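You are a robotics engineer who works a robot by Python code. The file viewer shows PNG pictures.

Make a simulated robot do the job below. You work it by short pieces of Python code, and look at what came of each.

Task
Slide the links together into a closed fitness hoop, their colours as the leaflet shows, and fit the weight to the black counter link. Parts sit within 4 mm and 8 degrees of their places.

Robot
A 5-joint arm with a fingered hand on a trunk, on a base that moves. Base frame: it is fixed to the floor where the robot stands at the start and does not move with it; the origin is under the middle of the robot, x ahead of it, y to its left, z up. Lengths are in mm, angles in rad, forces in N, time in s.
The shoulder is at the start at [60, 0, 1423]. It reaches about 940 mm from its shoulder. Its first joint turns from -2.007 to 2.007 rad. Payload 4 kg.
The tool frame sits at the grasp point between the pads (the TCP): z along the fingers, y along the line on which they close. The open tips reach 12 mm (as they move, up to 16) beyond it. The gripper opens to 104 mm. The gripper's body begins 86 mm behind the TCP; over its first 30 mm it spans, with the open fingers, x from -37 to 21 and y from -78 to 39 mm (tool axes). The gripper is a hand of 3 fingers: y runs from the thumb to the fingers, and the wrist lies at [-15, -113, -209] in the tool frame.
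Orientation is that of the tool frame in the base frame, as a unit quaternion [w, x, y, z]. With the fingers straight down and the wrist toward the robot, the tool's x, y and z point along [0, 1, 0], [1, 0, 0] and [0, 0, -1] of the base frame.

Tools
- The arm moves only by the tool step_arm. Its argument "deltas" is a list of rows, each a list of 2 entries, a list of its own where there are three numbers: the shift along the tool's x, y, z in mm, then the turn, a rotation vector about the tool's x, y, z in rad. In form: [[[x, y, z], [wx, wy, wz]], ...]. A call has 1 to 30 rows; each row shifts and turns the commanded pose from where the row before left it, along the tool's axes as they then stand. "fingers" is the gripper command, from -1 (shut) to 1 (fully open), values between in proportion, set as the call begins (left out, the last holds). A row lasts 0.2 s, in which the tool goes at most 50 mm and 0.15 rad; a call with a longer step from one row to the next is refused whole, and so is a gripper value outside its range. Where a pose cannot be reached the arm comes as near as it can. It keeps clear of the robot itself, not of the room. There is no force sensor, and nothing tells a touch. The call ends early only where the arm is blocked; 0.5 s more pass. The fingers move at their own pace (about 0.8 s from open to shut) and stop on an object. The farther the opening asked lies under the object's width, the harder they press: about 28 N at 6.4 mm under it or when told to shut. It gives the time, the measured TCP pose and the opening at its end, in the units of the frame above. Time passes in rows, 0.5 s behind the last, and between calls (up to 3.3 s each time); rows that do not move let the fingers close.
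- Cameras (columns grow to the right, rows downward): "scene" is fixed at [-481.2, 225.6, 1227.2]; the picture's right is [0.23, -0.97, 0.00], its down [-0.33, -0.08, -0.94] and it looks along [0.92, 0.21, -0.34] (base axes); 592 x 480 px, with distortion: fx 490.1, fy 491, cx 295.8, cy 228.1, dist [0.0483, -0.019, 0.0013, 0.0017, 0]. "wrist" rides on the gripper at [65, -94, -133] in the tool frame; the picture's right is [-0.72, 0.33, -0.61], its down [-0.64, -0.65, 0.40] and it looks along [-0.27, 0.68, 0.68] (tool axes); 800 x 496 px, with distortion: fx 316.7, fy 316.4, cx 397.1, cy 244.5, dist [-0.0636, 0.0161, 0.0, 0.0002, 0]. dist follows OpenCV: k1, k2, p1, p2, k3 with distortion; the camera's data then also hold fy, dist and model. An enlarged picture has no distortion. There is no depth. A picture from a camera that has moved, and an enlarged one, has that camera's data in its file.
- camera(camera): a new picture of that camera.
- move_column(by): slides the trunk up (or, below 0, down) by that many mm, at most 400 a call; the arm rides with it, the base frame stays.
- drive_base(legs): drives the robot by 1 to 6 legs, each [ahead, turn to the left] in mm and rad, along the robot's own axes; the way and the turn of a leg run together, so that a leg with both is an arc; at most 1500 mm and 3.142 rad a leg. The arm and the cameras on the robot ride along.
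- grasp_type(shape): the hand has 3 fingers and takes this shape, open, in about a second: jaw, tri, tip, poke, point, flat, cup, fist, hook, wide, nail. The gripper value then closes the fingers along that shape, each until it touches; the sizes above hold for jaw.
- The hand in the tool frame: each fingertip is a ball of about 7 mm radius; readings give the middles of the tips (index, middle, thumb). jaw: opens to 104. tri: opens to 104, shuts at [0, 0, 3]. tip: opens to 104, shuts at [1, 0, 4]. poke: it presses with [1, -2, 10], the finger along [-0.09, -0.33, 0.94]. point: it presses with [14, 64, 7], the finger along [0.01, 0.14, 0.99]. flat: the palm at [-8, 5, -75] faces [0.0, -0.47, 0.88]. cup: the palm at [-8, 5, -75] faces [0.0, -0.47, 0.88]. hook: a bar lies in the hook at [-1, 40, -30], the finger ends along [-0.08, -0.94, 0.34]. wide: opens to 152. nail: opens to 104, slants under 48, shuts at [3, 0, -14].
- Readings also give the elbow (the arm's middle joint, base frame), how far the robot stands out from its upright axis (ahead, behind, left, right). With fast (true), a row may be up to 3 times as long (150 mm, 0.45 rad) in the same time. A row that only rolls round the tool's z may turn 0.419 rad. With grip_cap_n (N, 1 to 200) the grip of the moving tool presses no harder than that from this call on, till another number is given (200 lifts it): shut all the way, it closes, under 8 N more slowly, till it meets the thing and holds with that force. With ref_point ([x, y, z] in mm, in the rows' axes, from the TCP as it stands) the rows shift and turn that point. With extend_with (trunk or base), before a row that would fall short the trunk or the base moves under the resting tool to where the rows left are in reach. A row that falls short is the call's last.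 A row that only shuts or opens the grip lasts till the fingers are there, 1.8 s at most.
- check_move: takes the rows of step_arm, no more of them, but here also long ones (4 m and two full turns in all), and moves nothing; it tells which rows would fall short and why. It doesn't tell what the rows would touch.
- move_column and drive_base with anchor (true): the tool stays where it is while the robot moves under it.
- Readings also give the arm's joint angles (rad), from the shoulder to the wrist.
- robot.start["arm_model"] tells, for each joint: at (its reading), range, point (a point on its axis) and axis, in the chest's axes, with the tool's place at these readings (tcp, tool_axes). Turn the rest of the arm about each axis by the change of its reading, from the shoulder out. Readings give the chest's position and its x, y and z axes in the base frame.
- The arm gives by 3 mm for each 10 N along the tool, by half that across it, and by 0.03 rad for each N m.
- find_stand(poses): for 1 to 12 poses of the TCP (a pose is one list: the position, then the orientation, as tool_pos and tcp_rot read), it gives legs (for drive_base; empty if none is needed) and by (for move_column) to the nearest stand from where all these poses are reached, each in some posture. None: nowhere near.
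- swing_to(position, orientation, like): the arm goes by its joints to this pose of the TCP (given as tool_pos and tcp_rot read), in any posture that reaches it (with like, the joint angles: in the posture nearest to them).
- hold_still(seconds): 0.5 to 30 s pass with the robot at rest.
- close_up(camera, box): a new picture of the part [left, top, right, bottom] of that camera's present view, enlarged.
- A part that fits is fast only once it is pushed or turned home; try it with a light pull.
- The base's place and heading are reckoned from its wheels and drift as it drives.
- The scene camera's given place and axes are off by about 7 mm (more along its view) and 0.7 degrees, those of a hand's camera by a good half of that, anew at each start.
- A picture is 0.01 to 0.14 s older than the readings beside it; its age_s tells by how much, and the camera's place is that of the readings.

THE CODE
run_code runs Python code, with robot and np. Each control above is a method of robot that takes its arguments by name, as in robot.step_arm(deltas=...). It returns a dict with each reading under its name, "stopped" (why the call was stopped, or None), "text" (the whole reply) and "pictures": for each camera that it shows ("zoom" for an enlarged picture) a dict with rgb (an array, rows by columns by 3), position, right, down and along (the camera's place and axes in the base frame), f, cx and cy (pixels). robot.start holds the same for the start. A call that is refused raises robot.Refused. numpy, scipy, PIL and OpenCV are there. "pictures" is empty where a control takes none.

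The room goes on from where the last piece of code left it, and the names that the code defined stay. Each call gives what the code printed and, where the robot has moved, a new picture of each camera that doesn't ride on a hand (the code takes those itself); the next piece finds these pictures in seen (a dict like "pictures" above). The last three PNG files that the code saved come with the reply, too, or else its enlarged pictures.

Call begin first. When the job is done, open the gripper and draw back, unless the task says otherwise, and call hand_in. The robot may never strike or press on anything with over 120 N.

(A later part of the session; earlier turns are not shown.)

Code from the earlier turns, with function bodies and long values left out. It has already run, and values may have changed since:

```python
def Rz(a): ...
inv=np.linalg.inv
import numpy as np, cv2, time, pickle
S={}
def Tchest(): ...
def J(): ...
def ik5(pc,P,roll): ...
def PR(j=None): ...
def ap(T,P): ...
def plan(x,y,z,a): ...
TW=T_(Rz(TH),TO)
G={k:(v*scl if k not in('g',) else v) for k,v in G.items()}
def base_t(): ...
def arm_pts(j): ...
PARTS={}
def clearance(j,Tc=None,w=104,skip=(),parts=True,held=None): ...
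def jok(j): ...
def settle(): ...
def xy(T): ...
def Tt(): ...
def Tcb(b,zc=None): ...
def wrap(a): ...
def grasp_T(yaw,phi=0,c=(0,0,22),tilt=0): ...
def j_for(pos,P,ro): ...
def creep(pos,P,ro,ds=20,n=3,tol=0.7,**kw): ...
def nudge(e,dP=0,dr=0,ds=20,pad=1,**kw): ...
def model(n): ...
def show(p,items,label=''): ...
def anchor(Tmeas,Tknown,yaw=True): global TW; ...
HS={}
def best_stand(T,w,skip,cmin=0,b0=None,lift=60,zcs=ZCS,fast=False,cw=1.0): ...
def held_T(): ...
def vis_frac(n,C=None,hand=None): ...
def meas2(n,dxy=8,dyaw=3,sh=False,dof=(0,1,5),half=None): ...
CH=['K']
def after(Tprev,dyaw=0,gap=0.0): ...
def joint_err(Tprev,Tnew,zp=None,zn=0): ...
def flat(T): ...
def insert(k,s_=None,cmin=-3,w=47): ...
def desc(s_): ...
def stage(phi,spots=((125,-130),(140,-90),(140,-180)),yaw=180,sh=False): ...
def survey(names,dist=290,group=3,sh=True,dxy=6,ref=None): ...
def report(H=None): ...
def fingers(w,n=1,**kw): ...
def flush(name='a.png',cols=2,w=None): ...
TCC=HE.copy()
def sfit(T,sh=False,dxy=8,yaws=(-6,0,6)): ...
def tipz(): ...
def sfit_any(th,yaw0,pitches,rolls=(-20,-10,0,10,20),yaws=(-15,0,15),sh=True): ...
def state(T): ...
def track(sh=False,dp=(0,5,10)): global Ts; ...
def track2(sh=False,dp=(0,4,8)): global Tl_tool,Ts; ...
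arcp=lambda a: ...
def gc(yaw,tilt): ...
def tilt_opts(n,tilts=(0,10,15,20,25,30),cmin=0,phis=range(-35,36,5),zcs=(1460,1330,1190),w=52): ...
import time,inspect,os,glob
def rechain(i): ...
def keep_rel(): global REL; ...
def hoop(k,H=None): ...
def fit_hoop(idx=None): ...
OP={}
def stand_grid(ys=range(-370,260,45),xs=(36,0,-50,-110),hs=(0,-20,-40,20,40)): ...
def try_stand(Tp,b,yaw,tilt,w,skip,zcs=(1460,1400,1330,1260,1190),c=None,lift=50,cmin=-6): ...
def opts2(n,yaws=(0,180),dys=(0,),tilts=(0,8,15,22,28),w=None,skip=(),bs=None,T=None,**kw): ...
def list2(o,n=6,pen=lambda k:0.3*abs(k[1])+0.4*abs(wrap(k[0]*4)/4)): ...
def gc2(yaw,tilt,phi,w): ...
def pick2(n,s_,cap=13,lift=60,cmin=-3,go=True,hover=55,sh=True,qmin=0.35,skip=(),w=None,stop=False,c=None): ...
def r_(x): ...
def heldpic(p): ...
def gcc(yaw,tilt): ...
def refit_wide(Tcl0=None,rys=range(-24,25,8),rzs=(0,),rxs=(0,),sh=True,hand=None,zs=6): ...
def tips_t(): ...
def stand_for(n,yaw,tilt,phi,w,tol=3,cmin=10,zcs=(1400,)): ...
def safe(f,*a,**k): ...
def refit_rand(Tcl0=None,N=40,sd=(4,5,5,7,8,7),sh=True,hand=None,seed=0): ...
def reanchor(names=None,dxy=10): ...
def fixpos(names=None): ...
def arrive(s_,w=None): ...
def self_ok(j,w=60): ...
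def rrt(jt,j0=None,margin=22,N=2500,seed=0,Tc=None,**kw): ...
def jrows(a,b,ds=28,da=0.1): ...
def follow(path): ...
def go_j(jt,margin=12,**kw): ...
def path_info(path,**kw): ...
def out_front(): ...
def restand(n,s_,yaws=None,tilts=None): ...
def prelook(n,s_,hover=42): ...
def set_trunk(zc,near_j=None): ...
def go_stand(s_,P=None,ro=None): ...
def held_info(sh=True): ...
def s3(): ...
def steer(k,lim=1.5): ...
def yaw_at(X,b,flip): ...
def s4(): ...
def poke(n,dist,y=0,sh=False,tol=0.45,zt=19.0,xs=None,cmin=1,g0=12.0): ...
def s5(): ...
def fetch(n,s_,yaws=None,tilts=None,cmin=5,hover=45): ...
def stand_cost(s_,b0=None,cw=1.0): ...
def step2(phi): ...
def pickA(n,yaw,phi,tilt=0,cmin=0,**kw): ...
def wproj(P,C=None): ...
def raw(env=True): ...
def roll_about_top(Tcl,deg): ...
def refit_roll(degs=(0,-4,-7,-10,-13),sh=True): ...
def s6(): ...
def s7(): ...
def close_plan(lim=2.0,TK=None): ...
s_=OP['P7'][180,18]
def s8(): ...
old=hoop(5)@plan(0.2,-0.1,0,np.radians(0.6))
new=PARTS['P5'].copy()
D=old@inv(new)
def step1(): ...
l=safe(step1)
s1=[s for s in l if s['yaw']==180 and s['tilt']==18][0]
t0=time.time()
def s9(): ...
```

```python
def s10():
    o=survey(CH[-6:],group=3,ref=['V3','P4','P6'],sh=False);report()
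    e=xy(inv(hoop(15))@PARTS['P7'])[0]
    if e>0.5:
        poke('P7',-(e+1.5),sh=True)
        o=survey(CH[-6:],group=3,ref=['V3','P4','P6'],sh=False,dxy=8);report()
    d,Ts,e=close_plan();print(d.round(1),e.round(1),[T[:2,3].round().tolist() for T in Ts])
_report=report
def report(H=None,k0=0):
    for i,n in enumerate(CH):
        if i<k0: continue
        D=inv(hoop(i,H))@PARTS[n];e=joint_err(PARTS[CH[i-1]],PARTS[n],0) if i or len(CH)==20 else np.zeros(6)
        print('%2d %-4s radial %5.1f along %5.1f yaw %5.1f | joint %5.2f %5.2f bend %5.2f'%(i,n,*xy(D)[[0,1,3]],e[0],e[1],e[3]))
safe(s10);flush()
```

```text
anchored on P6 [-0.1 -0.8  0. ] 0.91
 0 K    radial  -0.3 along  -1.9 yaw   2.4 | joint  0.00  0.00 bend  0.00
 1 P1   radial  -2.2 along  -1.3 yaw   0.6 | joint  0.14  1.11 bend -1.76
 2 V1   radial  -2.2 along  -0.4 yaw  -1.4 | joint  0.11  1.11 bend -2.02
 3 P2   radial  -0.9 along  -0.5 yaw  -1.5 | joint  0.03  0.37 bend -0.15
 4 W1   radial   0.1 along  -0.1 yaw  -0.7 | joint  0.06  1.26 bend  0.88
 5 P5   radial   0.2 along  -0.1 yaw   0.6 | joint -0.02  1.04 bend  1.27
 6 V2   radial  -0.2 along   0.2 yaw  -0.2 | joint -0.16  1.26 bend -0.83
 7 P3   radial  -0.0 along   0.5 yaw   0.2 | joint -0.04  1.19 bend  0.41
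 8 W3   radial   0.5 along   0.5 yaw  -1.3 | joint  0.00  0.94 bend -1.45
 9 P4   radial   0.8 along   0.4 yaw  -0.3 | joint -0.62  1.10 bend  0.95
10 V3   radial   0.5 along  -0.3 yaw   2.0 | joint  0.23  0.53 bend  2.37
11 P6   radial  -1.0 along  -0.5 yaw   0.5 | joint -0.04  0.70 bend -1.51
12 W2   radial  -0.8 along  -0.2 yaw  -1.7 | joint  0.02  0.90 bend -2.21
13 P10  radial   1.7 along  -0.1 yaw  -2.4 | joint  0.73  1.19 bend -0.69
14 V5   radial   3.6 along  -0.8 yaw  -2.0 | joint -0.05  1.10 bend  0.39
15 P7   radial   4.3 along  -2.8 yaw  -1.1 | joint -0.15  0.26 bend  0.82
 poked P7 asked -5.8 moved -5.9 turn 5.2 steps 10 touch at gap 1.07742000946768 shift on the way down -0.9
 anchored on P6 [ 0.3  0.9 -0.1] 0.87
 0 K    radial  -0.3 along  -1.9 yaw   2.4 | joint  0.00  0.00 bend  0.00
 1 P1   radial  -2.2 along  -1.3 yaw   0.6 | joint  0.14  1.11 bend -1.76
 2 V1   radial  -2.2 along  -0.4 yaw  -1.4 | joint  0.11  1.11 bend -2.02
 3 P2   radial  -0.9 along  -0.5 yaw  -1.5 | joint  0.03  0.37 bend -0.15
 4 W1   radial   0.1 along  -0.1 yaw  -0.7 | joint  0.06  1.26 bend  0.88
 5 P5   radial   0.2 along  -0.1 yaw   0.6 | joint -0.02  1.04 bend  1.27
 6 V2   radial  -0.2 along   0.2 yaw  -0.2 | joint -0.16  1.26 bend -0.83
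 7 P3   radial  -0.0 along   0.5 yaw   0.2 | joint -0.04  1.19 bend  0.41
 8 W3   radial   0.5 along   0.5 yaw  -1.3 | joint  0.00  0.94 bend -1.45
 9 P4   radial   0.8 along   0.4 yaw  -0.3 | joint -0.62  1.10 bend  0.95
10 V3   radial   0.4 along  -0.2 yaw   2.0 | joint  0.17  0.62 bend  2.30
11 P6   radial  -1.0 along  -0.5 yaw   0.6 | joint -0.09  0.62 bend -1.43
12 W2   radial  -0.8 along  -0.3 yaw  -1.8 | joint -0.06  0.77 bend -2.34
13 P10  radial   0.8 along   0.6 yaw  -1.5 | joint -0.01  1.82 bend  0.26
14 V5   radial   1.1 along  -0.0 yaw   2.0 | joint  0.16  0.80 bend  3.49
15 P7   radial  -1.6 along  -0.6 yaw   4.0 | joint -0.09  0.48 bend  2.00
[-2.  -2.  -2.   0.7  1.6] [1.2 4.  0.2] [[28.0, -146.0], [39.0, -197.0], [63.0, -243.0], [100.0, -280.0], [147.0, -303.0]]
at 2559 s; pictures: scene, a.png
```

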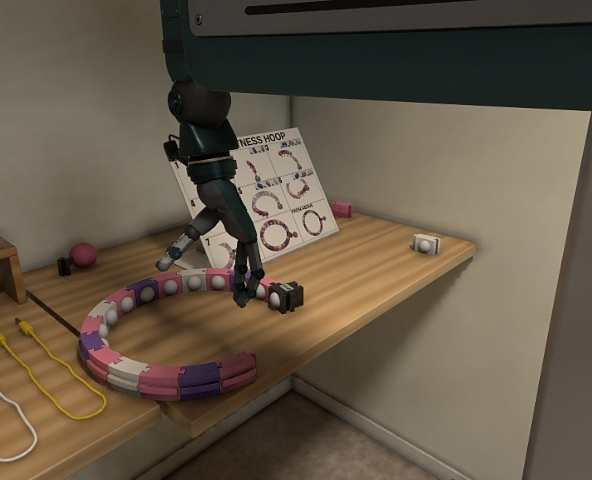

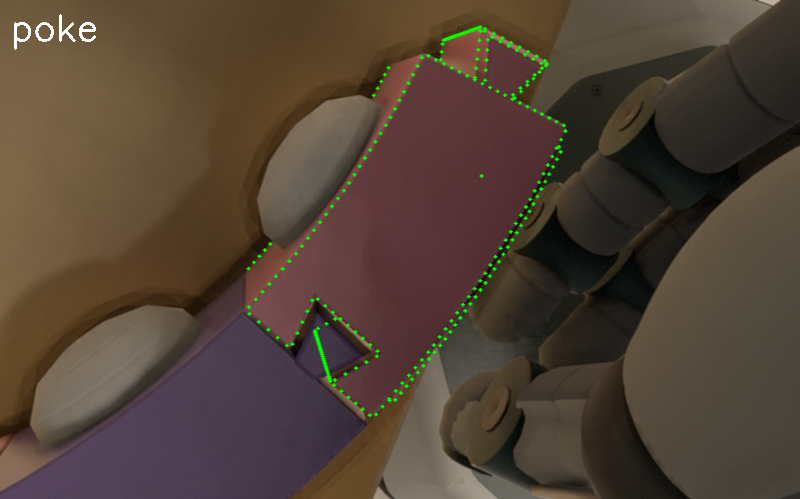

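```python
bs=stand_grid(ys=list(range(-355,-100,30)),xs=(20,0,-40,-80,-130,-200))
o=opts2('W4',yaws=(180,),dys=(0,),tilts=(0,8,14,18,22),bs=bs,cmin=6,lift=50,w=54,zcs=(1400,1330,1260));list2(o,6,pen=lambda k:0);OP['W4']=o
t0=time.time()
for n in ['V4','P8','P9']:
    OP[n]=opts2(n,yaws=(180,),dys=(0,-10,-20,-28,10,20,30),tilts=(-8,0,10,18,24,30,34),bs=bs,cmin=-1,lift=35);print(n,xy(PARTS[n])[[0,1,3]].round(),round(time.time()-t0));list2(OP[n],6,pen=lambda k:0.3*abs(k[1])+0.3*abs(k[0]-185))
    o=opts2(n,yaws=(0,90,-90),dys=(0,-10,10),tilts=(-8,0,8,15),bs=bs,cmin=2,lift=35);list2(o,4);OP[n].update(o)
```

```text
(180, 22) phi 10 [-200. -295.    0.] zc1400 f1 s535 cl81(right) c5 j3 0.99
    (180, 18) phi 13 [-200. -325.    0.] zc1400 f1 s532 cl65(right) c6 j3 0.98
    (180, 8) phi 13 [-130. -325.    0.] zc1400 f1 s534 cl25(right) c7 j3 0.90
    (180, 14) phi 11 [-130. -325.    0.] zc1400 f1 s508 cl49(right) c7 j3 1.10
V4 [ 600. -692. -108.] 1
    (152, 34) phi -16 [   0. -355.    0.] zc1330 f0 s598 cl23(back) c12 j3 0.86
    (210, 34) phi 4 [  20. -295.    0.] zc1190 f1 s653 cl16(back) c19 j3 0.80
    (200, 34) phi 5 [  20. -295.    0.] zc1190 f1 s665 cl5(back) c38 j3 0.67
    (90, 8) phi -9 [  20. -355.    0.] zc1400 f0 s537 cl5(leaf) c30 j3 0.94
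    (80, 8) phi -6 [  20. -295.    0.] zc1330 f0 s574 cl7(leaf) c29 j3 0.98
    (80, 15) phi -2 [   0. -355.    0.] zc1330 f0 s586 cl6(back) c29 j3 0.93
    (90, 15) phi -7 [   0. -355.    0.] zc1330 f0 s584 cl2(back) c35 j3 0.94
P8 [ 508. -773.   26.] 7
    (210, 34) phi 15 [   0. -265.    0.] zc1260 f0 s616 cl4(P9) c31 j3 0.92
    (170, 34) phi -6 [ -40. -355.  -20.] zc1260 f1 s624 cl-1(right) c42 j3 0.89
    (180, 34) phi -8 [ -80. -355.  -40.] zc1190 f1 s663 cl2(right) c45 j3 0.69
    (152, 34) phi -3 [ -40. -355.    0.] zc1260 f1 s620 cl1(right) c37 j3 0.92
    (160, 34) phi -4 [ -40. -355.    0.] zc1260 f1 s625 cl-0(right) c40 j3 0.87
    (-90, 15) phi 11 [ -80. -325.    0.] zc1260 f0 s614 cl17(leaf) c11 j3 0.92
    (-100, 15) phi 18 [ -80. -355.    0.] zc1330 f0 s575 cl17(leaf) c12 j3 0.95
    (-80, 15) phi 5 [ -40. -325.  -20.] zc1330 f0 s584 cl16(leaf) c14 j3 0.93
    (90, 15) phi 11 [  20. -355.    0.] zc1190 f1 s664 cl9(leaf) c34 j3 0.63
P9 [ 410. -814.  100.] 26
    (170, -8) phi 37 [ -80. -265.    0.] zc1330 f0 s509 cl7(right) c24 j3 1.05
    (180, -8) phi 28 [ -80. -325.    0.] zc1400 f0 s479 cl4(right) c28 j3 0.98
    (160, 0) phi 37 [   0. -265.    0.] zc1400 f0 s476 cl7(right) c25 j3 0.98
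    (210, -8) phi 6 [-200. -325.    0.] zc1260 f0 s593 cl8(leaf) c24 j3 0.96
    (170, 0) phi 25 [   0. -265.    0.] zc1400 f0 s503 cl3(right) c30 j3 0.95
    (190, -8) phi 20 [-130. -325.    0.] zc1330 f0 s525 cl3(right) c31 j3 1.09
    (-100, 0) phi -37 [-200. -355.    0.] zc1330 f0 s551 cl27(P8) c9 j3 0.94
    (-90, 15) phi -36 [-200. -325.  -20.] zc1260 f0 s595 cl18(P8) c10 j3 0.99
    (-100, 8) phi -33 [-200. -325.    0.] zc1260 f0 s601 cl22(P8) c9 j3 0.93
    (-100, 15) phi -29 [-130. -325.    0.] zc1330 f0 s576 cl18(P8) c8 j3 0.92
at 2559 s; pictures: none, as the robot has not moved
```

```python
t0=time.time()
def s11():
    s_=OP['W4'][180,18];arrive(s_);l=restand('W4',s_)
    pick2('W4',l[0],go=False,hover=55,lift=55,cmin=8,sh=False);refit_roll(degs=(0,-4,-8,4))
    s2=best_stand(after(PARTS[CH[-1]],steer(16),0.4)@inv(held_T()),46,(CH[-1],));print(desc(s2))
safe(s11);print(time.time()-t0)
flush()
```

```text
base [-199.005 -335.307   -0.984] asked [-200. -325.    0.] margin 57
 anchored on P7 [-1.7 -4.6 -0.6] 0.71
base [-199.525 -332.832   -0.375]
  from here 180 18 14 [-200. -333.   -0.] zc1400 f1 s525 cl65(right) c0
 seen off by [-2.8  0.7  0.2] 0.9
 phi 13.6 clear (64.73136609527523, 'right')
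 tips z [ 9.7  7.3 28.3] 40.0
 closed 34.3 moved [ 0.3  1.4 -0.2 -0.2  1.7  1.2] 0.85 tips [[-26.0, -8.0, 12.0], [-25.0, 9.0, 8.0], [20.0, -2.0, 28.0]]
 lifted 33.1 slip [ 1.   0.2 -0.9 -0.2  2.4  0.9] 0.83 tips [[-26.0, -8.0, 12.0], [-24.0, 9.0, 7.0], [18.0, -3.0, 29.0]]
 lifted 33.1 slip [ 1.   0.2 -0.8 -0.2  2.5  0.9] 0.81 tips [[-26.0, -8.0, 11.0], [-24.0, 9.0, 7.0], [18.0, -3.0, 29.0]]
 roll fits [(0, 0.8, 150), (-4, 0.71, 153), (-8, 0.71, 151), (4, 0.68, 108)] [  84.3 -735.1  834.5] [-84.4   4.3  -0.3] [[-26.0, -8.0, 12.0], [-24.0, 9.0, 7.0], [18.0, -3.0, 29.0]]
[-241. -347.    0.] zc1400 f0 s235 cl43(V5) c2
53.508493423461914
at 2595 s; pictures: scene, a.png
```

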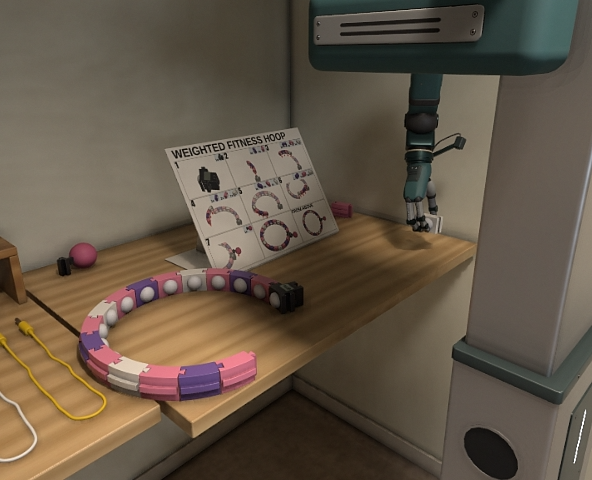

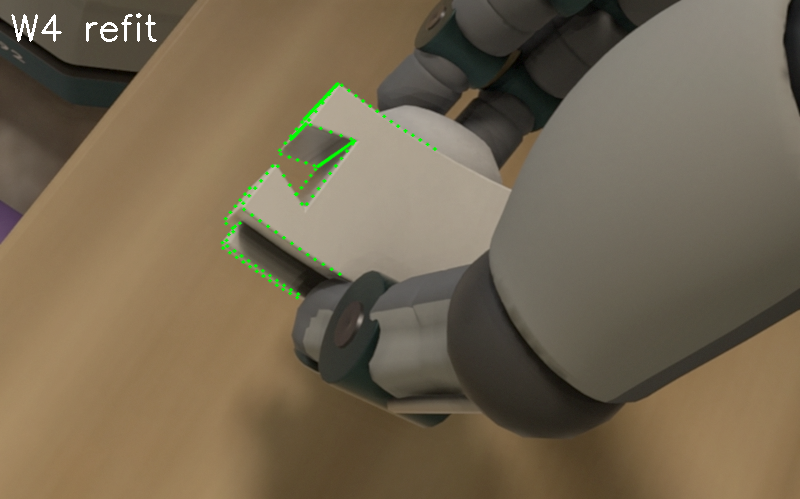

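```python
t0=time.time()
safe(insert,16,w=45);print(time.time()-t0)
flush()
```

```text
insert stand [-241. -347.    0.] zc 1400 flip 0 s 235 clear (43.48279858160258, 'V5') steer -1.5
base [-243.035 -346.446    0.419] asked [-240.67  -347.383    0.   ] margin 46
 anchored on P7 [ 3.   0.2 -0.1] 0.84
 yaw off by -5.5
 yaw off by 1.1
 yaw off by -0.6
 anchored on P7 [ 0.7 -1.1 -0.2] 0.78
 yaw off by -3.6
 yaw off by 0.2
  aligned [-0.19  1.22  2.83 -2.55  0.15 -0.57] its 13 0.83 0.71 181
  seated [  0.17   1.38 -37.37  -1.02   0.6   -0.12] slip [0.  0.1 0.1 0.3 0.2 1.1] prev moved [ 1.2 -0.9 -0. ] 0.8 0.82
 released W4 [  28.5 -146.1 -175. ] shift [-0.8  1.1  0.1] 0.84
DONE 16 W4 joint [-0.01  0.58  1.16 -0.24] [0.77, 0.76] off the circle [-5.1  0.4  2.8]
118.95057392120361
at 2629 s; pictures: scene, a.png
```

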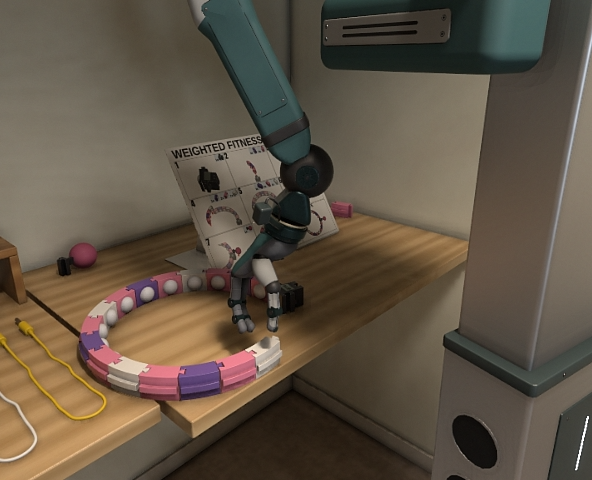

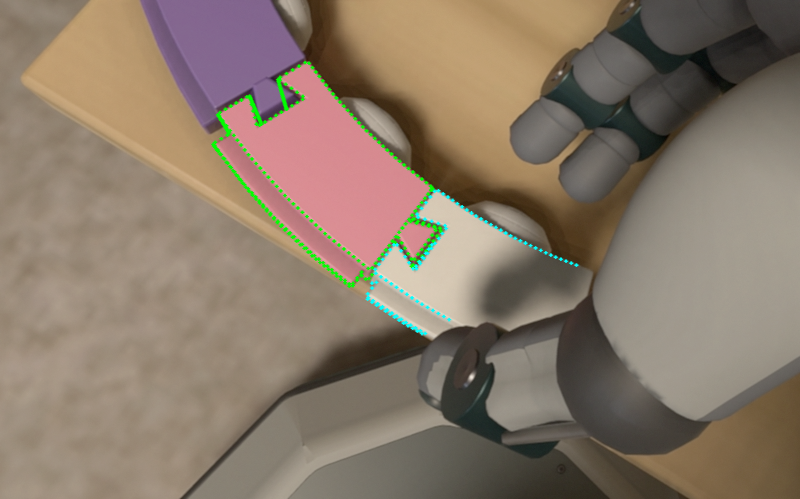

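```python
bs=stand_grid(ys=list(range(-355,-200,30)),xs=(20,0,-40,-80,-130,-200))
for tilt in (-6,0,6):
  for dy in (0,10):
    l=[]
    for b in bs: l+=try_stand(PARTS['P9'],b,180+dy,tilt,48,('P9',),c=(-1.5,0,19.6),lift=45,cmin=3,zcs=(1400,1330,1260))
    if l:
        s=min(l,key=lambda s:s['cost']+0.3*abs(s['phi']));print('P9',dy,tilt,round(s['phi']),desc(s))
bs=stand_grid(ys=list(range(-355,-200,30)),xs=(20,0,-40,-80))
for n,rots in (('V4',(-20,-35,-50,-70,-90,30,60,90)),('P8',(-60,-40,-20,20,40,60,80,100))):
    for r in rots:
        T=PARTS[n]@plan(0,0,0,np.radians(r))
        o=opts2(n,yaws=(180,),dys=(0,-15,10),tilts=(0,10,18,24,29),bs=bs,cmin=8,lift=35,T=T,zcs=(1400,1330,1260,1190));print(n,r);list2(o,2,pen=lambda k:0.3*abs(k[1])+0.3*abs(k[0]-180))
```

```text
P9 0 -6 27 [ -80. -325.    0.] zc1400 f0 s484 cl6(right) c22
P9 10 -6 20 [-130. -325.    0.] zc1330 f0 s530 cl5(right) c24
V4 -20
    (165, 29) phi -24 [ -40. -355.  -20.] zc1260 f0 s595 cl15(leaf) c12 j3 1.07
V4 -35
    (180, 29) phi -24 [ -40. -355.  -20.] zc1260 f0 s596 cl15(leaf) c12 j3 1.06
    (165, 24) phi -25 [   0. -325.    0.] zc1330 f0 s575 cl14(back) c12 j3 0.97
V4 -50
    (190, 29) phi -26 [   0. -325.    0.] zc1330 f0 s580 cl19(back) c6 j3 0.95
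    (180, 24) phi -26 [   0. -325.    0.] zc1330 f0 s576 cl14(back) c11 j3 0.97
V4 -70
    (190, 18) phi -23 [  20. -355.    0.] zc1400 f0 s538 cl11(back) c17 j3 0.92
    (180, 18) phi -17 [   0. -325.    0.] zc1330 f0 s591 cl9(back) c21 j3 0.87
V4 -90
    (180, 10) phi -10 [  20. -325.    0.] zc1330 f0 s560 cl9(leaf) c22 j3 1.06
    (165, 18) phi -1 [   0. -325.    0.] zc1260 f0 s613 cl13(back) c15 j3 0.94
V4 30
V4 60
    (180, 29) phi 3 [   0. -355.    0.] zc1190 f1 s637 cl25(back) c15 j3 0.94
    (165, 29) phi 6 [  20. -325.    0.] zc1190 f1 s647 cl11(back) c23 j3 0.84
V4 90
    (190, 24) phi -8 [  20. -355.    0.] zc1190 f1 s637 cl26(plate) c11 j3 0.93
    (190, 29) phi -5 [  20. -355.    0.] zc1260 f1 s613 cl26(plate) c10 j3 0.97
P8 -60
    (180, 29) phi -2 [  20. -325.    0.] zc1260 f1 s610 cl11(right) c33 j3 0.99
    (165, 29) phi 2 [ -40. -355.  -20.] zc1260 f1 s628 cl11(leaf) c32 j3 0.84
P8 -40
P8 -20
P8 20
P8 40
    (190, 29) phi 18 [   0. -355.    0.] zc1400 f0 s545 cl19(P9) c6 j3 0.91
    (180, 29) phi 21 [   0. -235.    0.] zc1260 f0 s619 cl10(P9) c20 j3 0.87
P8 60
    (180, 24) phi 20 [ -40. -325.    0.] zc1330 f0 s584 cl24(leaf) c5 j3 0.90
    (190, 18) phi 22 [ -40. -355.  -20.] zc1400 f0 s534 cl19(leaf) c5 j3 0.91
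P8 80
    (180, 18) phi 14 [ -40. -325.  -20.] zc1330 f0 s582 cl23(leaf) c6 j3 0.92
    (180, 24) phi 10 [ -40. -355.  -20.] zc1330 f0 s590 cl24(right) c7 j3 0.90
P8 100
    (180, 18) phi 4 [ -40. -325.    0.] zc1260 f0 s618 cl19(leaf) c7 j3 0.90
    (180, 24) phi 2 [   0. -325.    0.] zc1260 f0 s616 cl27(leaf) c7 j3 0.94
at 2629 s; pictures: none, as the robot has not moved
```

```python
l=[]
for b in stand_grid(ys=(-340,-325,-310),xs=(-60,-80,-100)): l+=try_stand(PARTS['P9'],b,182,-6,48,('P9',),c=(-1.5,0,19.6),lift=45,cmin=3,zcs=(1400,1330))
s_=min(l,key=lambda s:s['cost']+0.3*abs(s['phi']));print(round(s_['phi']),desc(s_))
def step1():
    arrive(s_)
    l=try_stand(PARTS['P9'],base_t(),182,-6,48,('P9',),c=(-1.5,0,19.6),lift=45,cmin=0,zcs=(S['chest position'][2],));print(round(l[0]['phi']),desc(l[0]))
    prelook('P9',l[0],hover=50)
    l=try_stand(PARTS['P9'],base_t(),182,-6,48,('P9',),c=(-1.5,0,19.6),lift=45,cmin=0,zcs=(S['chest position'][2],));print(round(l[0]['phi']),desc(l[0]))
    return l
l=safe(step1)
flush()
```

```text
26 [-100. -325.    0.] zc1400 f0 s498 cl5(right) c22
base [ -99.955 -325.552   -0.148] asked [-100. -325.    0.] margin 66
 anchored on K [-0.6 -0.1  0.3] 0.7
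26 [-100. -324.   -0.] zc1400 f0 s499 cl5(right) c19
 way in ([[159.0, -327.0, 901.0], [267.0, -465.0, 900.0], [314.0, -720.0, 877.0], [410.0, -817.0, 853.0]], (3.7986131225487725, 'right'))
 look from [ 315. -608.  882.] (27.346457938879155, 'leaf')
 anchored on P9 [-3.7 -0.1  0.1] 0.66
26 [ -94. -323.   -1.] zc1399 f0 s496 cl5(right) c19
at 2640 s; pictures: scene, a.png
```

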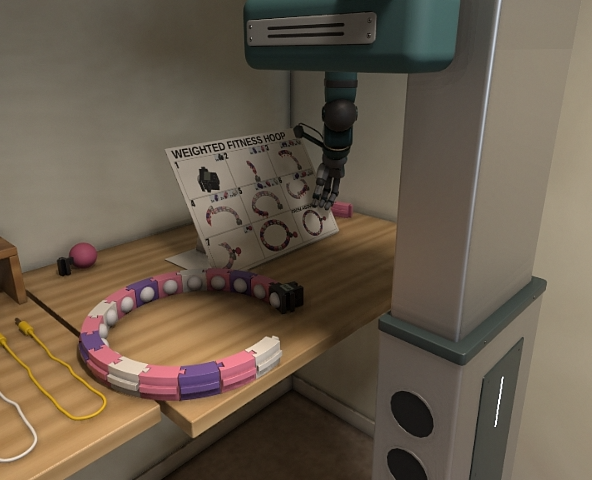

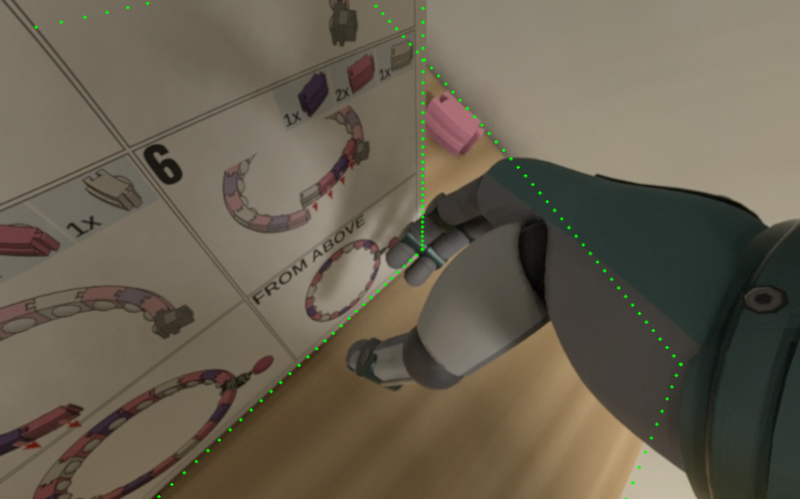

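```python
def s12():
    s1=l[0];c=(-1.5,0,19.6);T=PARTS['P9']@grasp_T(182,s1['phi'],c,-6)
    go_j(j_for(T[:3,3]+[-5,18,52],s1['P'],s1['ro']),margin=10);settle();reanchor(['P9']);raw()
    pick2('P9',s1,go=False,hover=46,lift=45,cmin=1,c=c,w=48,sh=True);held_info()
safe(s12)
flush()
```

```text
no anchor
 seen off by [-0.4  1.1 -0.2] 0.65
 phi 25.7 clear (5.055543795837025, 'right')
 closed 37.0 moved [ 0.1 -0.5 -0.4  0.1  0.3 -0. ] 0.78 tips [[-27.0, -7.0, 26.0], [-28.0, 8.0, 18.0], [23.0, 1.0, 18.0]]
 lifted 35.2 slip [ 0.1  0.3 -0.   0.8  0.3  0.1] 0.76 tips [[-27.0, -7.0, 26.0], [-27.0, 8.0, 18.0], [23.0, 0.0, 18.0]]
 lifted 35.2 slip [ 0.2  0.4  0.1  0.9  0.2 -0.1] 0.72 tips [[-27.0, -7.0, 26.0], [-27.0, 8.0, 18.0], [23.0, 0.0, 18.0]]
 held at [ 409.5 -814.5  825. ] [99.6  0.4  1. ]
  35.2 [-0.1 -0.  -0.1  0.1 -0.1  0. ] {'q': 0.76, 'rms': 0.098, 'n': 130}
at 2650 s; pictures: scene, a.png
```

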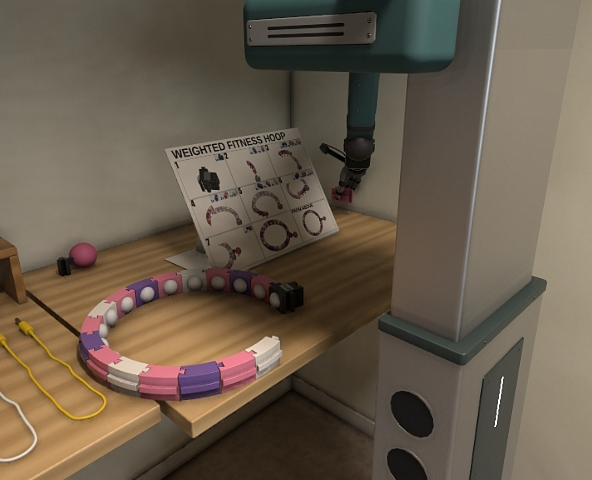

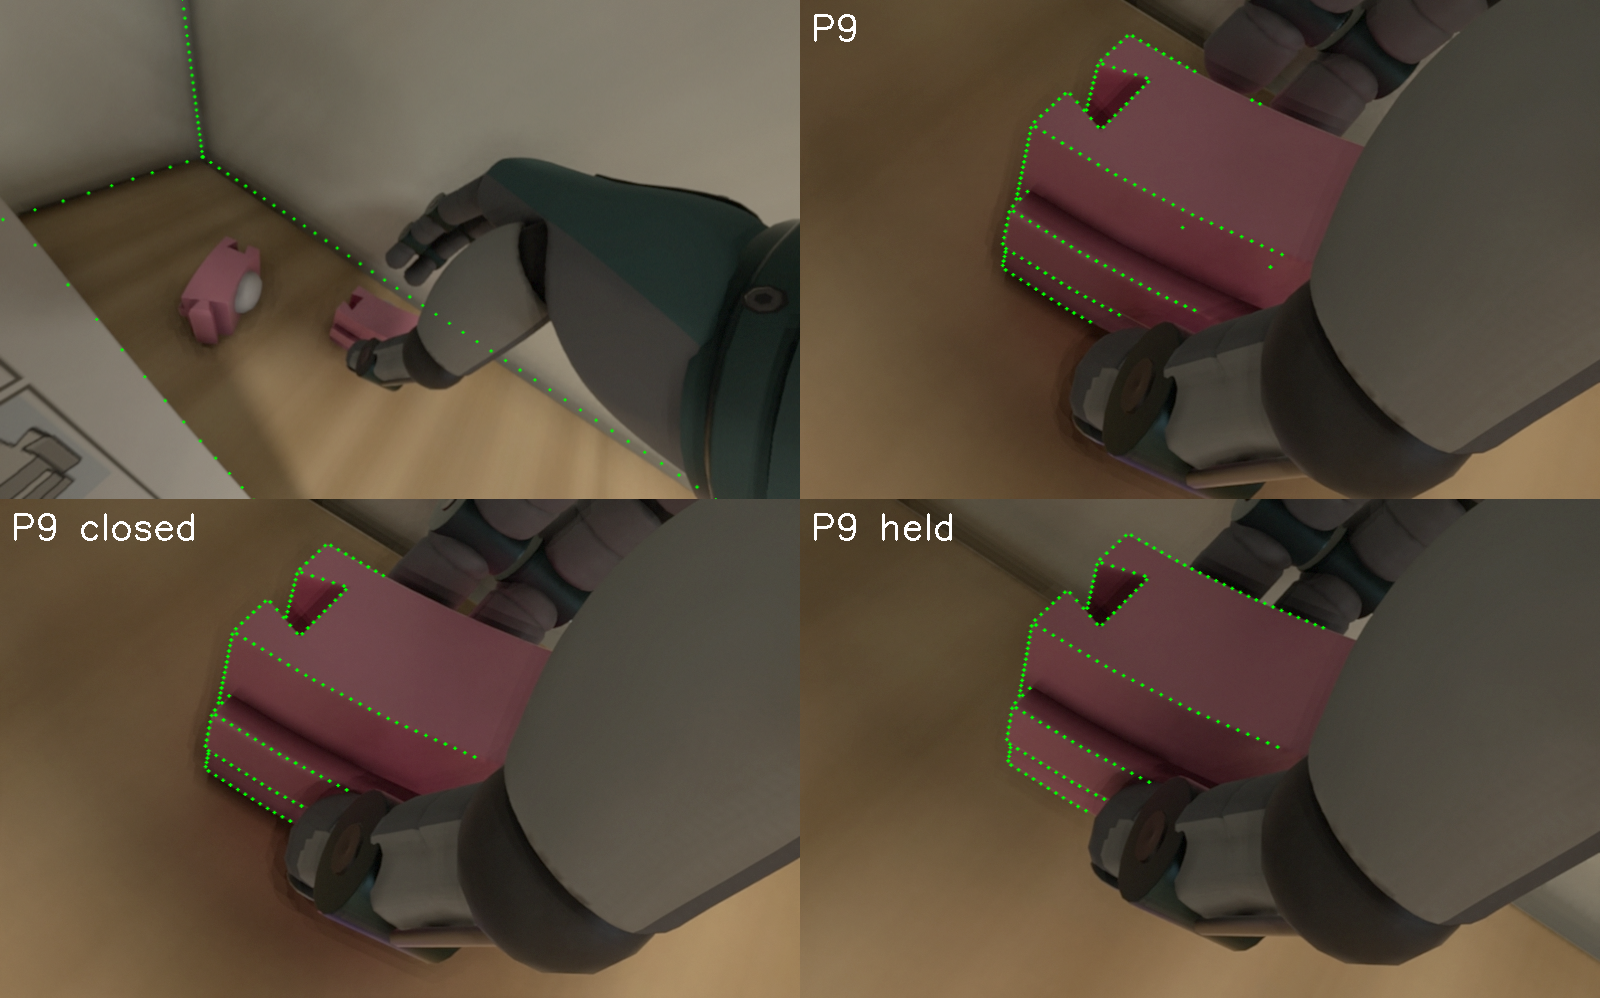

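```python
src='''
TIPS={1:np.array([6,10,3.7]),-1:np.array([-11,10,3.7])}
def push_j(Xtip,d,side,P=np.pi,Tc=None):
    Tc=inv(TW)@Tchest() if Tc is None else Tc;Tci=inv(Tc);pos=np.array(Xtip,float);ro=0
    f=lambda:ik5(ap(Tci,pos[None])[0],P,ro)
    for it in range(6):
        j=f()
        if j is None: return None
        x=(Tc@arm_pts(j)[3])[:3,0]*side;e=np.arctan2(x[0]*d[1]-x[1]*d[0],x[:2]@d[:2])
        ro=float(np.clip(np.radians(wrap(np.degrees(ro-e))),-2.95,2.95));j=f()
        if j is None: return None
        pos=pos+np.array(Xtip)-ap(Tc@arm_pts(j)[3],TIPS[side][None])[0]
    j=f()
    if j is None or (Tc@arm_pts(j)[3])[:3,0]@d*side<0.9: return None
    return j
def turn_geom(T,sgn,y=19,z=16.5,g0=7):
    """push on the outer face near one end; sgn +1 turns the link counter-clockwise"""
    Tl=T@plan(-G['Rm'],0,0,sgn*y/182)@plan(G['Rm'],0,0,0)
    d=-(Rz(np.radians(sgn*8))@T[:3,0]);X=ap(Tl,np.array([[17.9+7,0,z]]))[0]-d*g0
    return X,d,sgn
def turn_opts(n,sgn,dist=18,bs=None,zcs=None,Ps=(np.pi,2.95,2.8,3.3)):
    X,d,side=turn_geom(PARTS[n],sgn);out=[]
    for b in (bs if bs is not None else [base_t()]):
        for zc in (zcs or (S['chest position'][2],)):
            Tc=Tcb(b,zc)
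            for P in Ps:
                js=[push_j(x,d,side,P,Tc) for x in (X,X+d*(7+dist),X+[0,0,40],X+d*dist+[0,0,40])]
                if not all(jok(j) and j[3]>0.45 for j in js): continue
                cl=min(clearance(j,Tc,w=6,skip=('table',n)) for j in js)
                s_=dict(b=b,zc=zc,j=js[0],cl=cl,P=P,ro=js[0][6],flip=0,s=300,w=6);s_['cost']=stand_cost(s_)+abs(P-np.pi)*10;out.append(s_)
    return sorted(out,key=lambda s:s['cost'])
def turn(n,sgn,dist=18,cmin=6,sh=True):
    s_=turn_opts(n,sgn,dist)[0];P=s_['P'];print(' turn',n,'P %.2f'%P,s_['cl'])
    if s_['cl'][0]<cmin: raise RuntimeError('too near')
    if S['grip_width']>12: fingers(6)
    X,d,side=turn_geom(PARTS[n],sgn);go_j(push_j(X+[0,0,42],d,side,P),margin=10);settle()
    T1,q,p=meas2(n,dxy=8,dyaw=3);e=xy(T1)-xy(PARTS[n]);print('  seen off',e.round(1),q['q'],q['n'])
    if q['q']>0.5 and q['n']>50: anchor(T1,PARTS[n],yaw=False);PARTS[n]=flat(PARTS[n]@plan(0,0,0,np.radians(wrap(e[3]))))
    else: show(p,[(model(n),T1)],'?');raise RuntimeError('link not seen')
    T1=PARTS[n].copy();X,d,side=turn_geom(T1,sgn);j=push_j(X,d,side,P);pos=(inv(TW)@Tchest()@arm_pts(j)[3])[:3,3]
    creep(pos,*PR(j),n=2,ds=12,tol=1.2)
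    nudge(d*(7+dist),ds=2.0);nudge(-d*5);nudge([0,0,42],ds=15);settle()
    a=sgn*dist/42;Tg=flat(T1@plan(0,-sgn*20,0,a)@plan(0,sgn*20,0,0));PARTS[n]=Tg
    T2,q,p=meas2(n,dxy=10,dyaw=21,sh=sh);print('  turned by %.1f'%wrap(xy(T2)[3]-xy(T1)[3]),xy(T2).round(1),q['q'],q['n'])
    if q['q']<0.5 or q['n']<50: raise RuntimeError('turned link not seen')
    PARTS[n]=T2
'''
open('lib27.py','w').write(src);exec(src)
SPOTS=((190,-140),(200,-150),(175,-140),(190,-120))
def s13():
    out_front();set_trunk(1400);stage(-15,spots=SPOTS,sh=False)
    turn('P9',-1,12);turn('P9',1,12)
t0=time.time();safe(s13);print(time.time()-t0)
flush()
```

```text
way out ([[410.0, -817.0, 849.0], [260.0, -696.0, 1019.0], [316.0, -467.0, 968.0], [194.0, -257.0, 900.0]], (7.480029938825396, 'right'))
 held 35.1 [-0.2 -0.2 -0.2  0.1 -0.4  0.1] 0.83
stage at [ 175. -140.   20.] [ -79. -321.    0.] zc1400 f1 s430 cl70(V3) c0 [-116. -148.    0.] zc1400 f1 s350 cl74(W4) c5
place stand [ -79. -321.    0.] zc 1400 flip 1 s 430 clear (70.24931500557386, 'V3')
base [ -78.918 -319.155   -0.636] asked [ -79.218 -320.609    0.   ] margin 73
 anchored on V1 [ 2.7 -1.1 -0.7] 0.62
 yaw off by 0.2
 released P9 [ 175.1 -139.3   20.5] shift [ 0.5  0.2 -0.2] 0.78
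 turn P9 P 3.14 (59.90207365911077, 'P2')
 fingers uneven 6 [[6.0, 5.4, 2.0], [-11.0, 8.0, 3.3], [1.0, -5.8, 2.0]]
  seen off [-0.7 -1.   0.   0.5] 0.84 107
  turned by -9.9 [ 166.5 -140.3  780.4   11.1] 0.68 106
 turn P9 P 3.14 (53.439314446161674, 'P6')
  seen off [-0.6  0.6  0.  -0.8] 0.78 196
  turned by 11.2 [ 159.7 -144.4  780.4   21.6] 0.79 232
99.26590371131897
at 2711 s; pictures: scene, a.png
```

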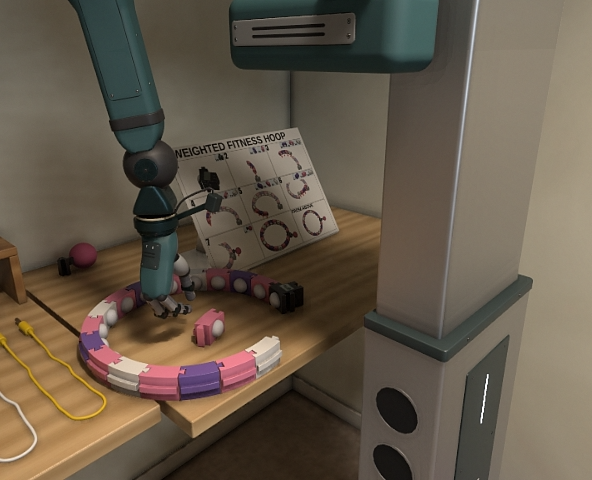

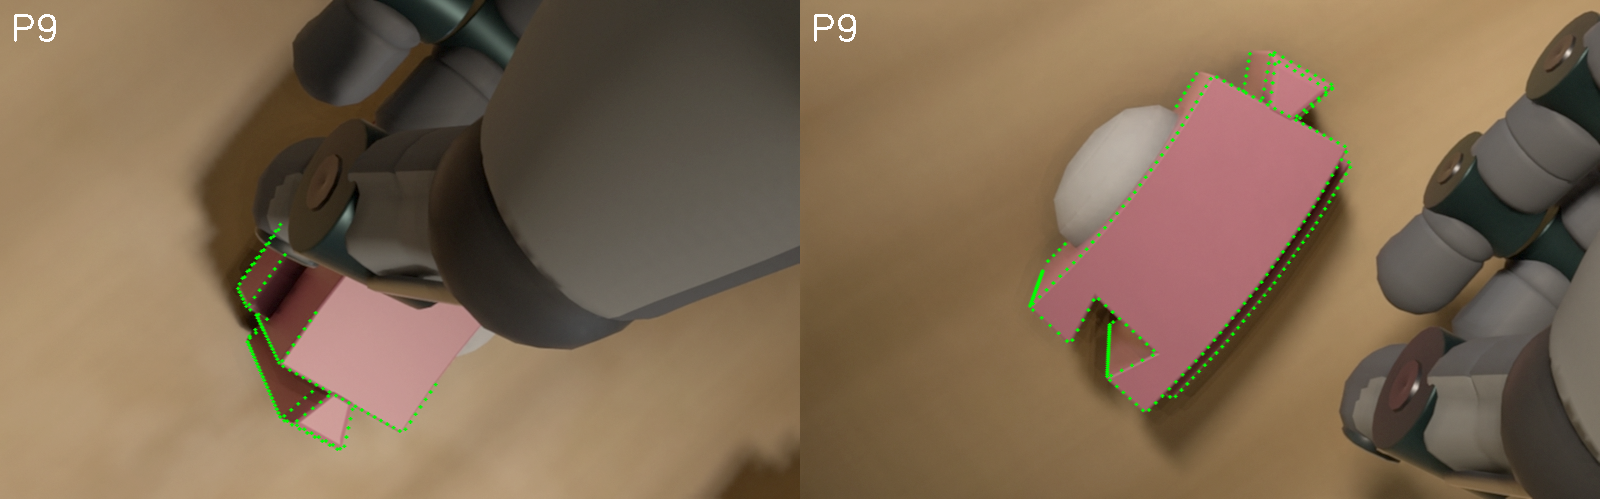

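```python
t0=time.time()
print(close_plan()[0].round(1))
if safe(pickA,'P9',180,-14)!='ERR': safe(insert,17)
print(time.time()-t0)
flush()
```

```text
[-2.  -2.  -1.3  2. ]
pick P9 180 -14 [ -92. -160.    0.] zc1400 f1 s310 cl58(W4) c6
base [-104.191 -165.716    0.282] asked [ -92.45  -159.591    0.   ] margin 158
 anchored on W4 [-0.3 -4.2  0.4] 0.81
base [ -87.324 -160.934   -0.129]
 seen off by [-1.  -0.  -0.4] 0.62
 phi -12.7 clear (58.06600771822919, 'W4')
 closed 35.1 moved [ 3.3 -0.6  2.2 -0.6 -0.4 -0. ] 0.75
 lifted 34.3 slip [-1.1  0.2 -1.3  0.6  0.1  0.3] 0.8
insert stand [-384. -223.    0.] zc 1400 flip 0 s 250 clear (40.168127858944246, 'P7') steer -1.5
base [-384.421 -221.864   -0.31 ] asked [-383.614 -222.804    0.   ] margin 170
 anchored on W4 [ 2.2 -1.7  0.6] 0.7
 yaw off by -2.1
 yaw off by 0.0
 anchored on W4 [ 0.4 -1.1 -0. ] 0.71
 yaw off by 0.5
  aligned [-0.31  1.25  3.06 -0.51  0.45 -0.01] its 7 0.61 0.69 229
  seated [ -0.01   0.73 -37.29  -3.46   0.59   0.57] slip [-0.1  0.4 -0.2  0.3  0.5 -1.9] prev moved [1.6 1.6 1. ] 0.75 0.64
 released P9 [  42.3 -194.  -158.8] shift [0.6 1.  0.8] 0.66
DONE 17 P9 joint [ 0.03  0.61  0.09 -2.18] [0.7, 0.6] off the circle [-10.1   0.7   1.5]
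119.23596715927124
at 2764 s; pictures: scene, a.png
```

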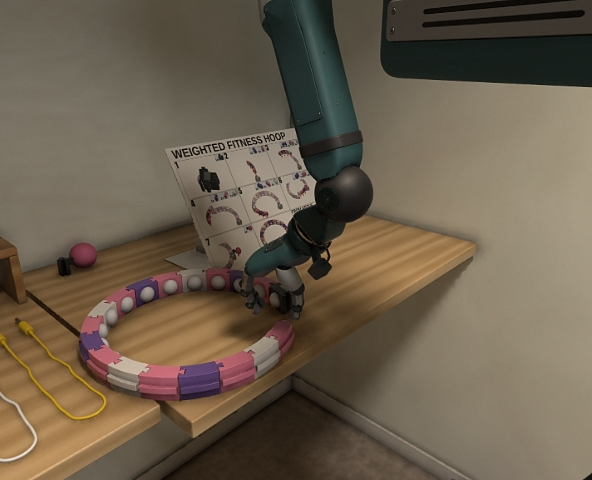

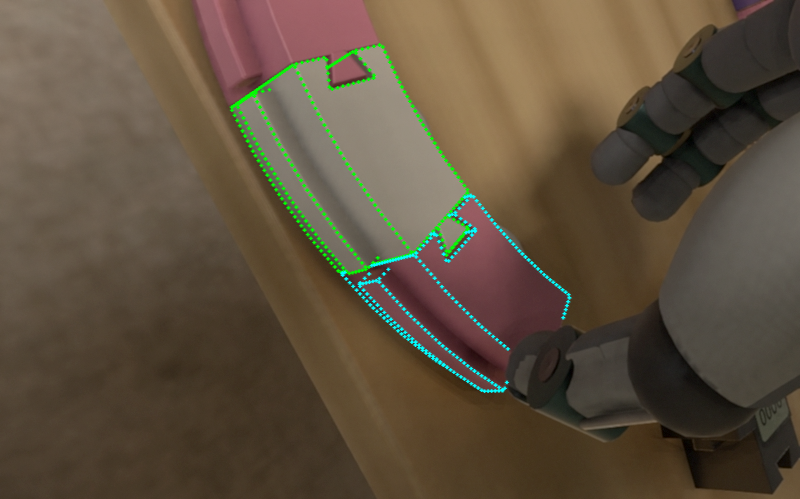

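```python
src=open('lib27.py').read()
src=src.replace("TIPS={1:np.array([6,10,3.7]),-1:np.array([-11,10,3.7])}","WP=39;TIPS={1:np.array([6,WP/2+7,3.7]),-1:np.array([-11,WP/2+7,3.7])}")
src=src.replace("def turn_geom(T,sgn,y=19,z=16.5,g0=7):","def turn_geom(T,sgn,inner=False,y=19,z=16.5,g0=7):")
src=src.replace("    Tl=T@plan(-G['Rm'],0,0,sgn*y/182)","""    if inner:
        Tl=T@plan(-G['Rm'],0,0,-sgn*18.5/151)@plan(G['Rm'],0,0,0);d=Rz(np.radians(sgn*3))@T[:3,0]
        return ap(Tl,np.array([[-12.9-8,0,z-4]]))[0]-d*g0,d,sgn
    Tl=T@plan(-G['Rm'],0,0,sgn*y/182)""")
src=src.replace("def turn_opts(n,sgn,dist=18,","def turn_opts(n,sgn,dist=18,inner=False,").replace("turn_geom(PARTS[n],sgn)","turn_geom(PARTS[n],sgn,inner)").replace("turn_geom(T1,sgn)","turn_geom(T1,sgn,inner)")
src=src.replace("def turn(n,sgn,dist=18,","def turn(n,sgn,dist=18,inner=False,").replace("turn_opts(n,sgn,dist)[0]","turn_opts(n,sgn,dist,inner)[0]")
src=src.replace("w=6","w=WP").replace("if S['grip_width']>12: fingers(6)","if abs(S['grip_width']-WP)>3: fingers(WP)")
src=src.replace("a=sgn*dist/42;Tg=flat(T1@plan(0,-sgn*20,0,a)@plan(0,sgn*20,0,0))","a=sgn*dist/52;yy=sgn*(-28 if not inner else 28);Tg=flat(T1@plan(0,yy,0,a)@plan(0,-yy,0,0))")
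open('lib27.py','w').write(src);exec(src)
bs=stand_grid(ys=(-355,-340,-325),xs=(20,0,-20,-40))
for n,sgn,inner in (('V4',-1,False),('V4',-1,True),('P8',1,False),('P8',1,True)):
    o=turn_opts(n,sgn,22,inner,bs=bs,zcs=(1330,1260,1190));print(n,sgn,inner)
    for s in o[:3]: print('   P %.2f'%s['P'],desc(s),s['j'].round(2))
```

```text
V4 -1 False
   P 3.14 [   0. -325.    0.] zc1190 f0 s300 cl20(P8) c28 [0.65 1.26 0.   1.03 0.   0.85 2.95]
   P 3.14 [   0. -355.    0.] zc1260 f0 s300 cl19(P8) c28 [0.61 1.38 0.   1.02 0.   0.74 2.95]
   P 3.14 [   0. -340.    0.] zc1190 f0 s300 cl19(P8) c28 [0.63 1.23 0.   1.09 0.   0.81 2.95]
V4 -1 True
   P 2.80 [   0. -340.    0.] zc1330 f0 s300 cl10(back) c25 [ 0.53  1.56  0.    0.93  0.    0.31 -0.17]
   P 2.80 [ -40. -340.  -20.] zc1260 f0 s300 cl11(back) c26 [ 0.12  1.44  0.    0.94  0.    0.42 -0.11]
   P 2.80 [   0. -325.    0.] zc1330 f0 s300 cl10(back) c26 [ 0.55  1.58  0.    0.87  0.    0.35 -0.19]
P8 1 False
   P 3.30 [   0. -355.    0.] zc1190 f0 s300 cl17(leaf) c23 [ 0.65  1.3   0.    0.95  0.    1.05 -2.81]
   P 3.30 [  20. -355.    0.] zc1190 f0 s300 cl21(leaf) c25 [ 0.67  1.25  0.    1.07  0.    0.99 -2.83]
   P 3.30 [  20. -340.    0.] zc1190 f0 s300 cl19(leaf) c26 [ 0.69  1.28  0.    1.    0.    1.02 -2.85]
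P8 1 True
   P 2.95 [   0. -340.    0.] zc1330 f0 s300 cl18(right) c12 [0.86 1.56 0.   0.9  0.   0.49 0.21]
   P 2.95 [ -40. -340.    0.] zc1260 f0 s300 cl18(right) c13 [0.81 1.44 0.   0.91 0.   0.6  0.25]
   P 2.95 [ -20. -325.    0.] zc1260 f0 s300 cl18(right) c13 [0.85 1.43 0.   0.93 0.   0.59 0.22]
at 2764 s; pictures: none, as the robot has not moved
```

```python
src='''
def prelook_j(n,jt):
    path=rrt(jt,margin=26) or rrt(jt,margin=18);Tc=inv(TW)@Tchest();print(' way in',path_info(path))
    for i,(a,b) in enumerate(zip(path[:-1],path[1:])):
        for s in np.linspace(0,1,13)[1:]:
            j=a+(b-a)*s;C=Tc@arm_pts(j)[3]@TCC
            if np.linalg.norm(C[:3,3]-PARTS[n][:3,3])<400 and vis_frac(n,C)>0.85:
                follow(path[:i+1]+[j]);settle();print(' look from',Tt()[:3,3].round(),clearance(J(),w=S['grip_width']))
                ok=reanchor([n],dxy=14);raw();return ok
    print(' not visible on the way');return False
'''
open('lib27.py','a').write(src);exec(src)
s_=dict(b=np.array([0,-348,0.]),zc=1260,P=np.pi,ro=2.0,w=WP)
def s14():
    arrive(s_);o=turn_opts('V4',-1,26)[0];print(o['P'],o['cl'],o['j'])
    X,d,side=turn_geom(PARTS['V4'],-1);jt=push_j(X+[0,0,42],d,side,o['P']);print('mismatch',np.degrees(np.arccos((inv(TW)@Tchest()@arm_pts(jt)[3])[:3,0]@d*side)))
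    if prelook_j('V4',jt): turn('V4',-1,26)
t0=time.time();safe(s14);print(time.time()-t0)
flush()
```

```text
fingers uneven 39 [[6.1, 23.1, 3.7], [-10.9, 24.7, 3.6], [0.6, -20.4, 1.9]]
base [ -28.701 -346.68    -0.108] asked [ -30. -348.    0.] margin 45
 anchored on P2 [-3.8 -0.6 -0.3] 0.64
base [  -1.529 -348.638    0.101]
2.95 (-1.742827328277471, 'leaf') [0.624 1.296 0.    1.264 0.    0.39  2.95 ]
mismatch 2.4401423666489244
 way in ([[441.0, -112.0, 898.0], [544.0, -146.0, 942.0], [631.0, -416.0, 929.0], [600.0, -542.0, 952.0], [580.0, -730.0, 861.0]], (9.658908679442817, 'leaf'))
 look from [ 626. -470.  932.] (30.00986873666625, 'back')
 anchored on V4 [-1.7  5.4  0.3] 0.88
 turn V4 P 3.14 (18.903436653256747, 'P8')
  seen off [-0.6 -3.1  0.   0.6] 0.35 32
ERR RuntimeError('link not seen') [('safe', 69), ('s14', 17), ('turn', 42)]
56.58811807632446
at 2794 s; pictures: scene, a.png
```

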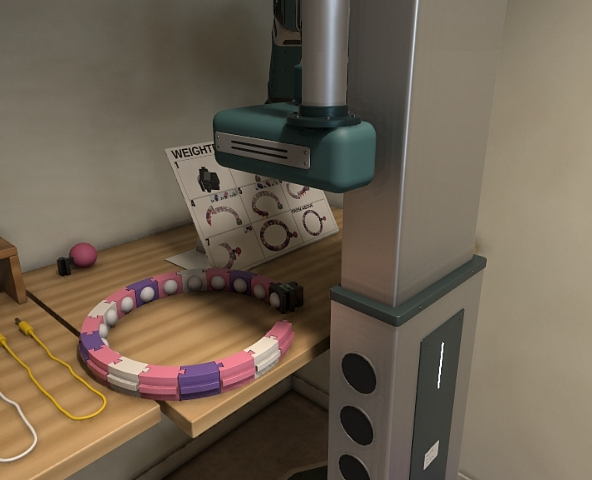

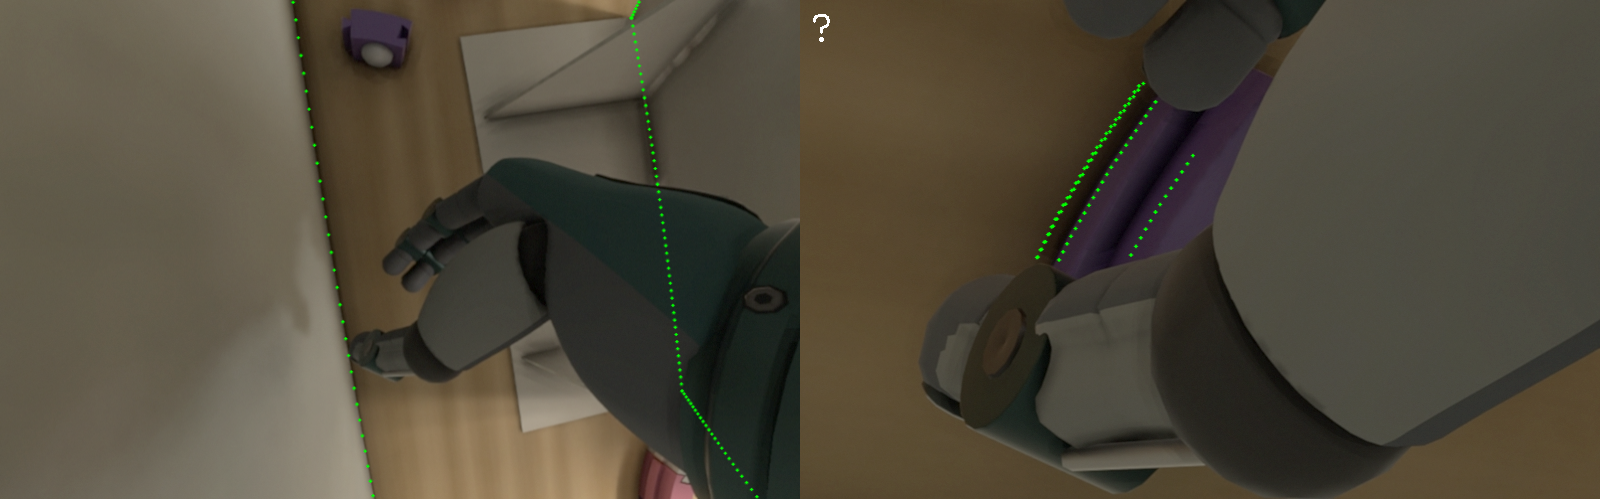

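```python
src='''
def peek(n,X,d,side,P,**kw):
    """measure the link from a pose near the pushing pose where the hand does not hide it"""
    best=None
    for a in (0,25,45,65,85):
        for h in (46,60,80):
            for dr in (0,-0.3,0.3):
                j=push_j(X+d*a+[0,0,h],d,side,P)
                if j is None: continue
                j=j.copy();j[6]+=dr
                if not jok(j): continue
                cl=clearance(j,w=WP)[0]
                if cl<9: continue
                v=vis_frac(n,inv(TW)@Tchest()@arm_pts(j)[3]@TCC,39);c=-min(v,0.9)*100+a*0.1+h*0.1+abs(dr)*10
                if best is None or c<best[0]: best=(c,j,v)
    go_j(best[1],margin=8);settle();return meas2(n,**kw)
def turn(n,sgn,dist=18,inner=False,cmin=6,sh=True):
    s_=turn_opts(n,sgn,dist,inner)[0];P=s_['P'];print(' turn',n,'P %.2f'%P,s_['cl'])
    if s_['cl'][0]<cmin: raise RuntimeError('too near')
    if abs(S['grip_width']-WP)>5: fingers(WP)
    X,d,side=turn_geom(PARTS[n],sgn,inner)
    T1,q,p=peek(n,X,d,side,P,dxy=8,dyaw=3);e=xy(T1)-xy(PARTS[n]);print('  seen off',e.round(1),q['q'],q['n'])
    if q['q']>0.5 and q['n']>50: anchor(T1,PARTS[n],yaw=False);PARTS[n]=flat(PARTS[n]@plan(0,0,0,np.radians(wrap(e[3]))))
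    else: show(p,[(model(n),T1)],'?');raise RuntimeError('link not seen')
    T1=PARTS[n].copy();X,d,side=turn_geom(T1,sgn,inner);go_j(push_j(X+[0,0,44],d,side,P),margin=6)
    j=push_j(X,d,side,P);pos=(inv(TW)@Tchest()@arm_pts(j)[3])[:3,3]
    creep(pos,*PR(j),n=2,ds=12,tol=1.2)
    nudge(d*(7+dist),ds=2.0);nudge(-d*5);nudge([0,0,44],ds=15);settle()
    a=sgn*dist/52;yy=sgn*(-28 if not inner else 28);PARTS[n]=flat(T1@plan(0,yy,0,a)@plan(0,-yy,0,0))
    T2,q,p=peek(n,X+d*dist,d,side,P,dxy=10,dyaw=21,sh=sh);print('  turned by %.1f'%wrap(xy(T2)[3]-xy(T1)[3]),xy(T2).round(1),q['q'],q['n'])
    if q['q']<0.5 or q['n']<50: raise RuntimeError('turned link not seen')
    PARTS[n]=T2
'''
open('lib27.py','a').write(src);exec(src)
print(S['fingertips'])
safe(turn,'V4',-1,26)
flush()
```

```text
[[6.1, 26.9, 4.1], [-10.9, 26.5, 3.1], [-0.4, -26.9, 2.9]]
 turn V4 P 3.14 (18.899943378485908, 'P8')
  seen off [ 0.4 -0.7  0.  -0. ] 0.76 253
ERR TypeError("'NoneType' object is not subscriptable") [('safe', 69), ('turn', 26), ('arm_pts', 17)]
at 2796 s; pictures: scene, a.png
```

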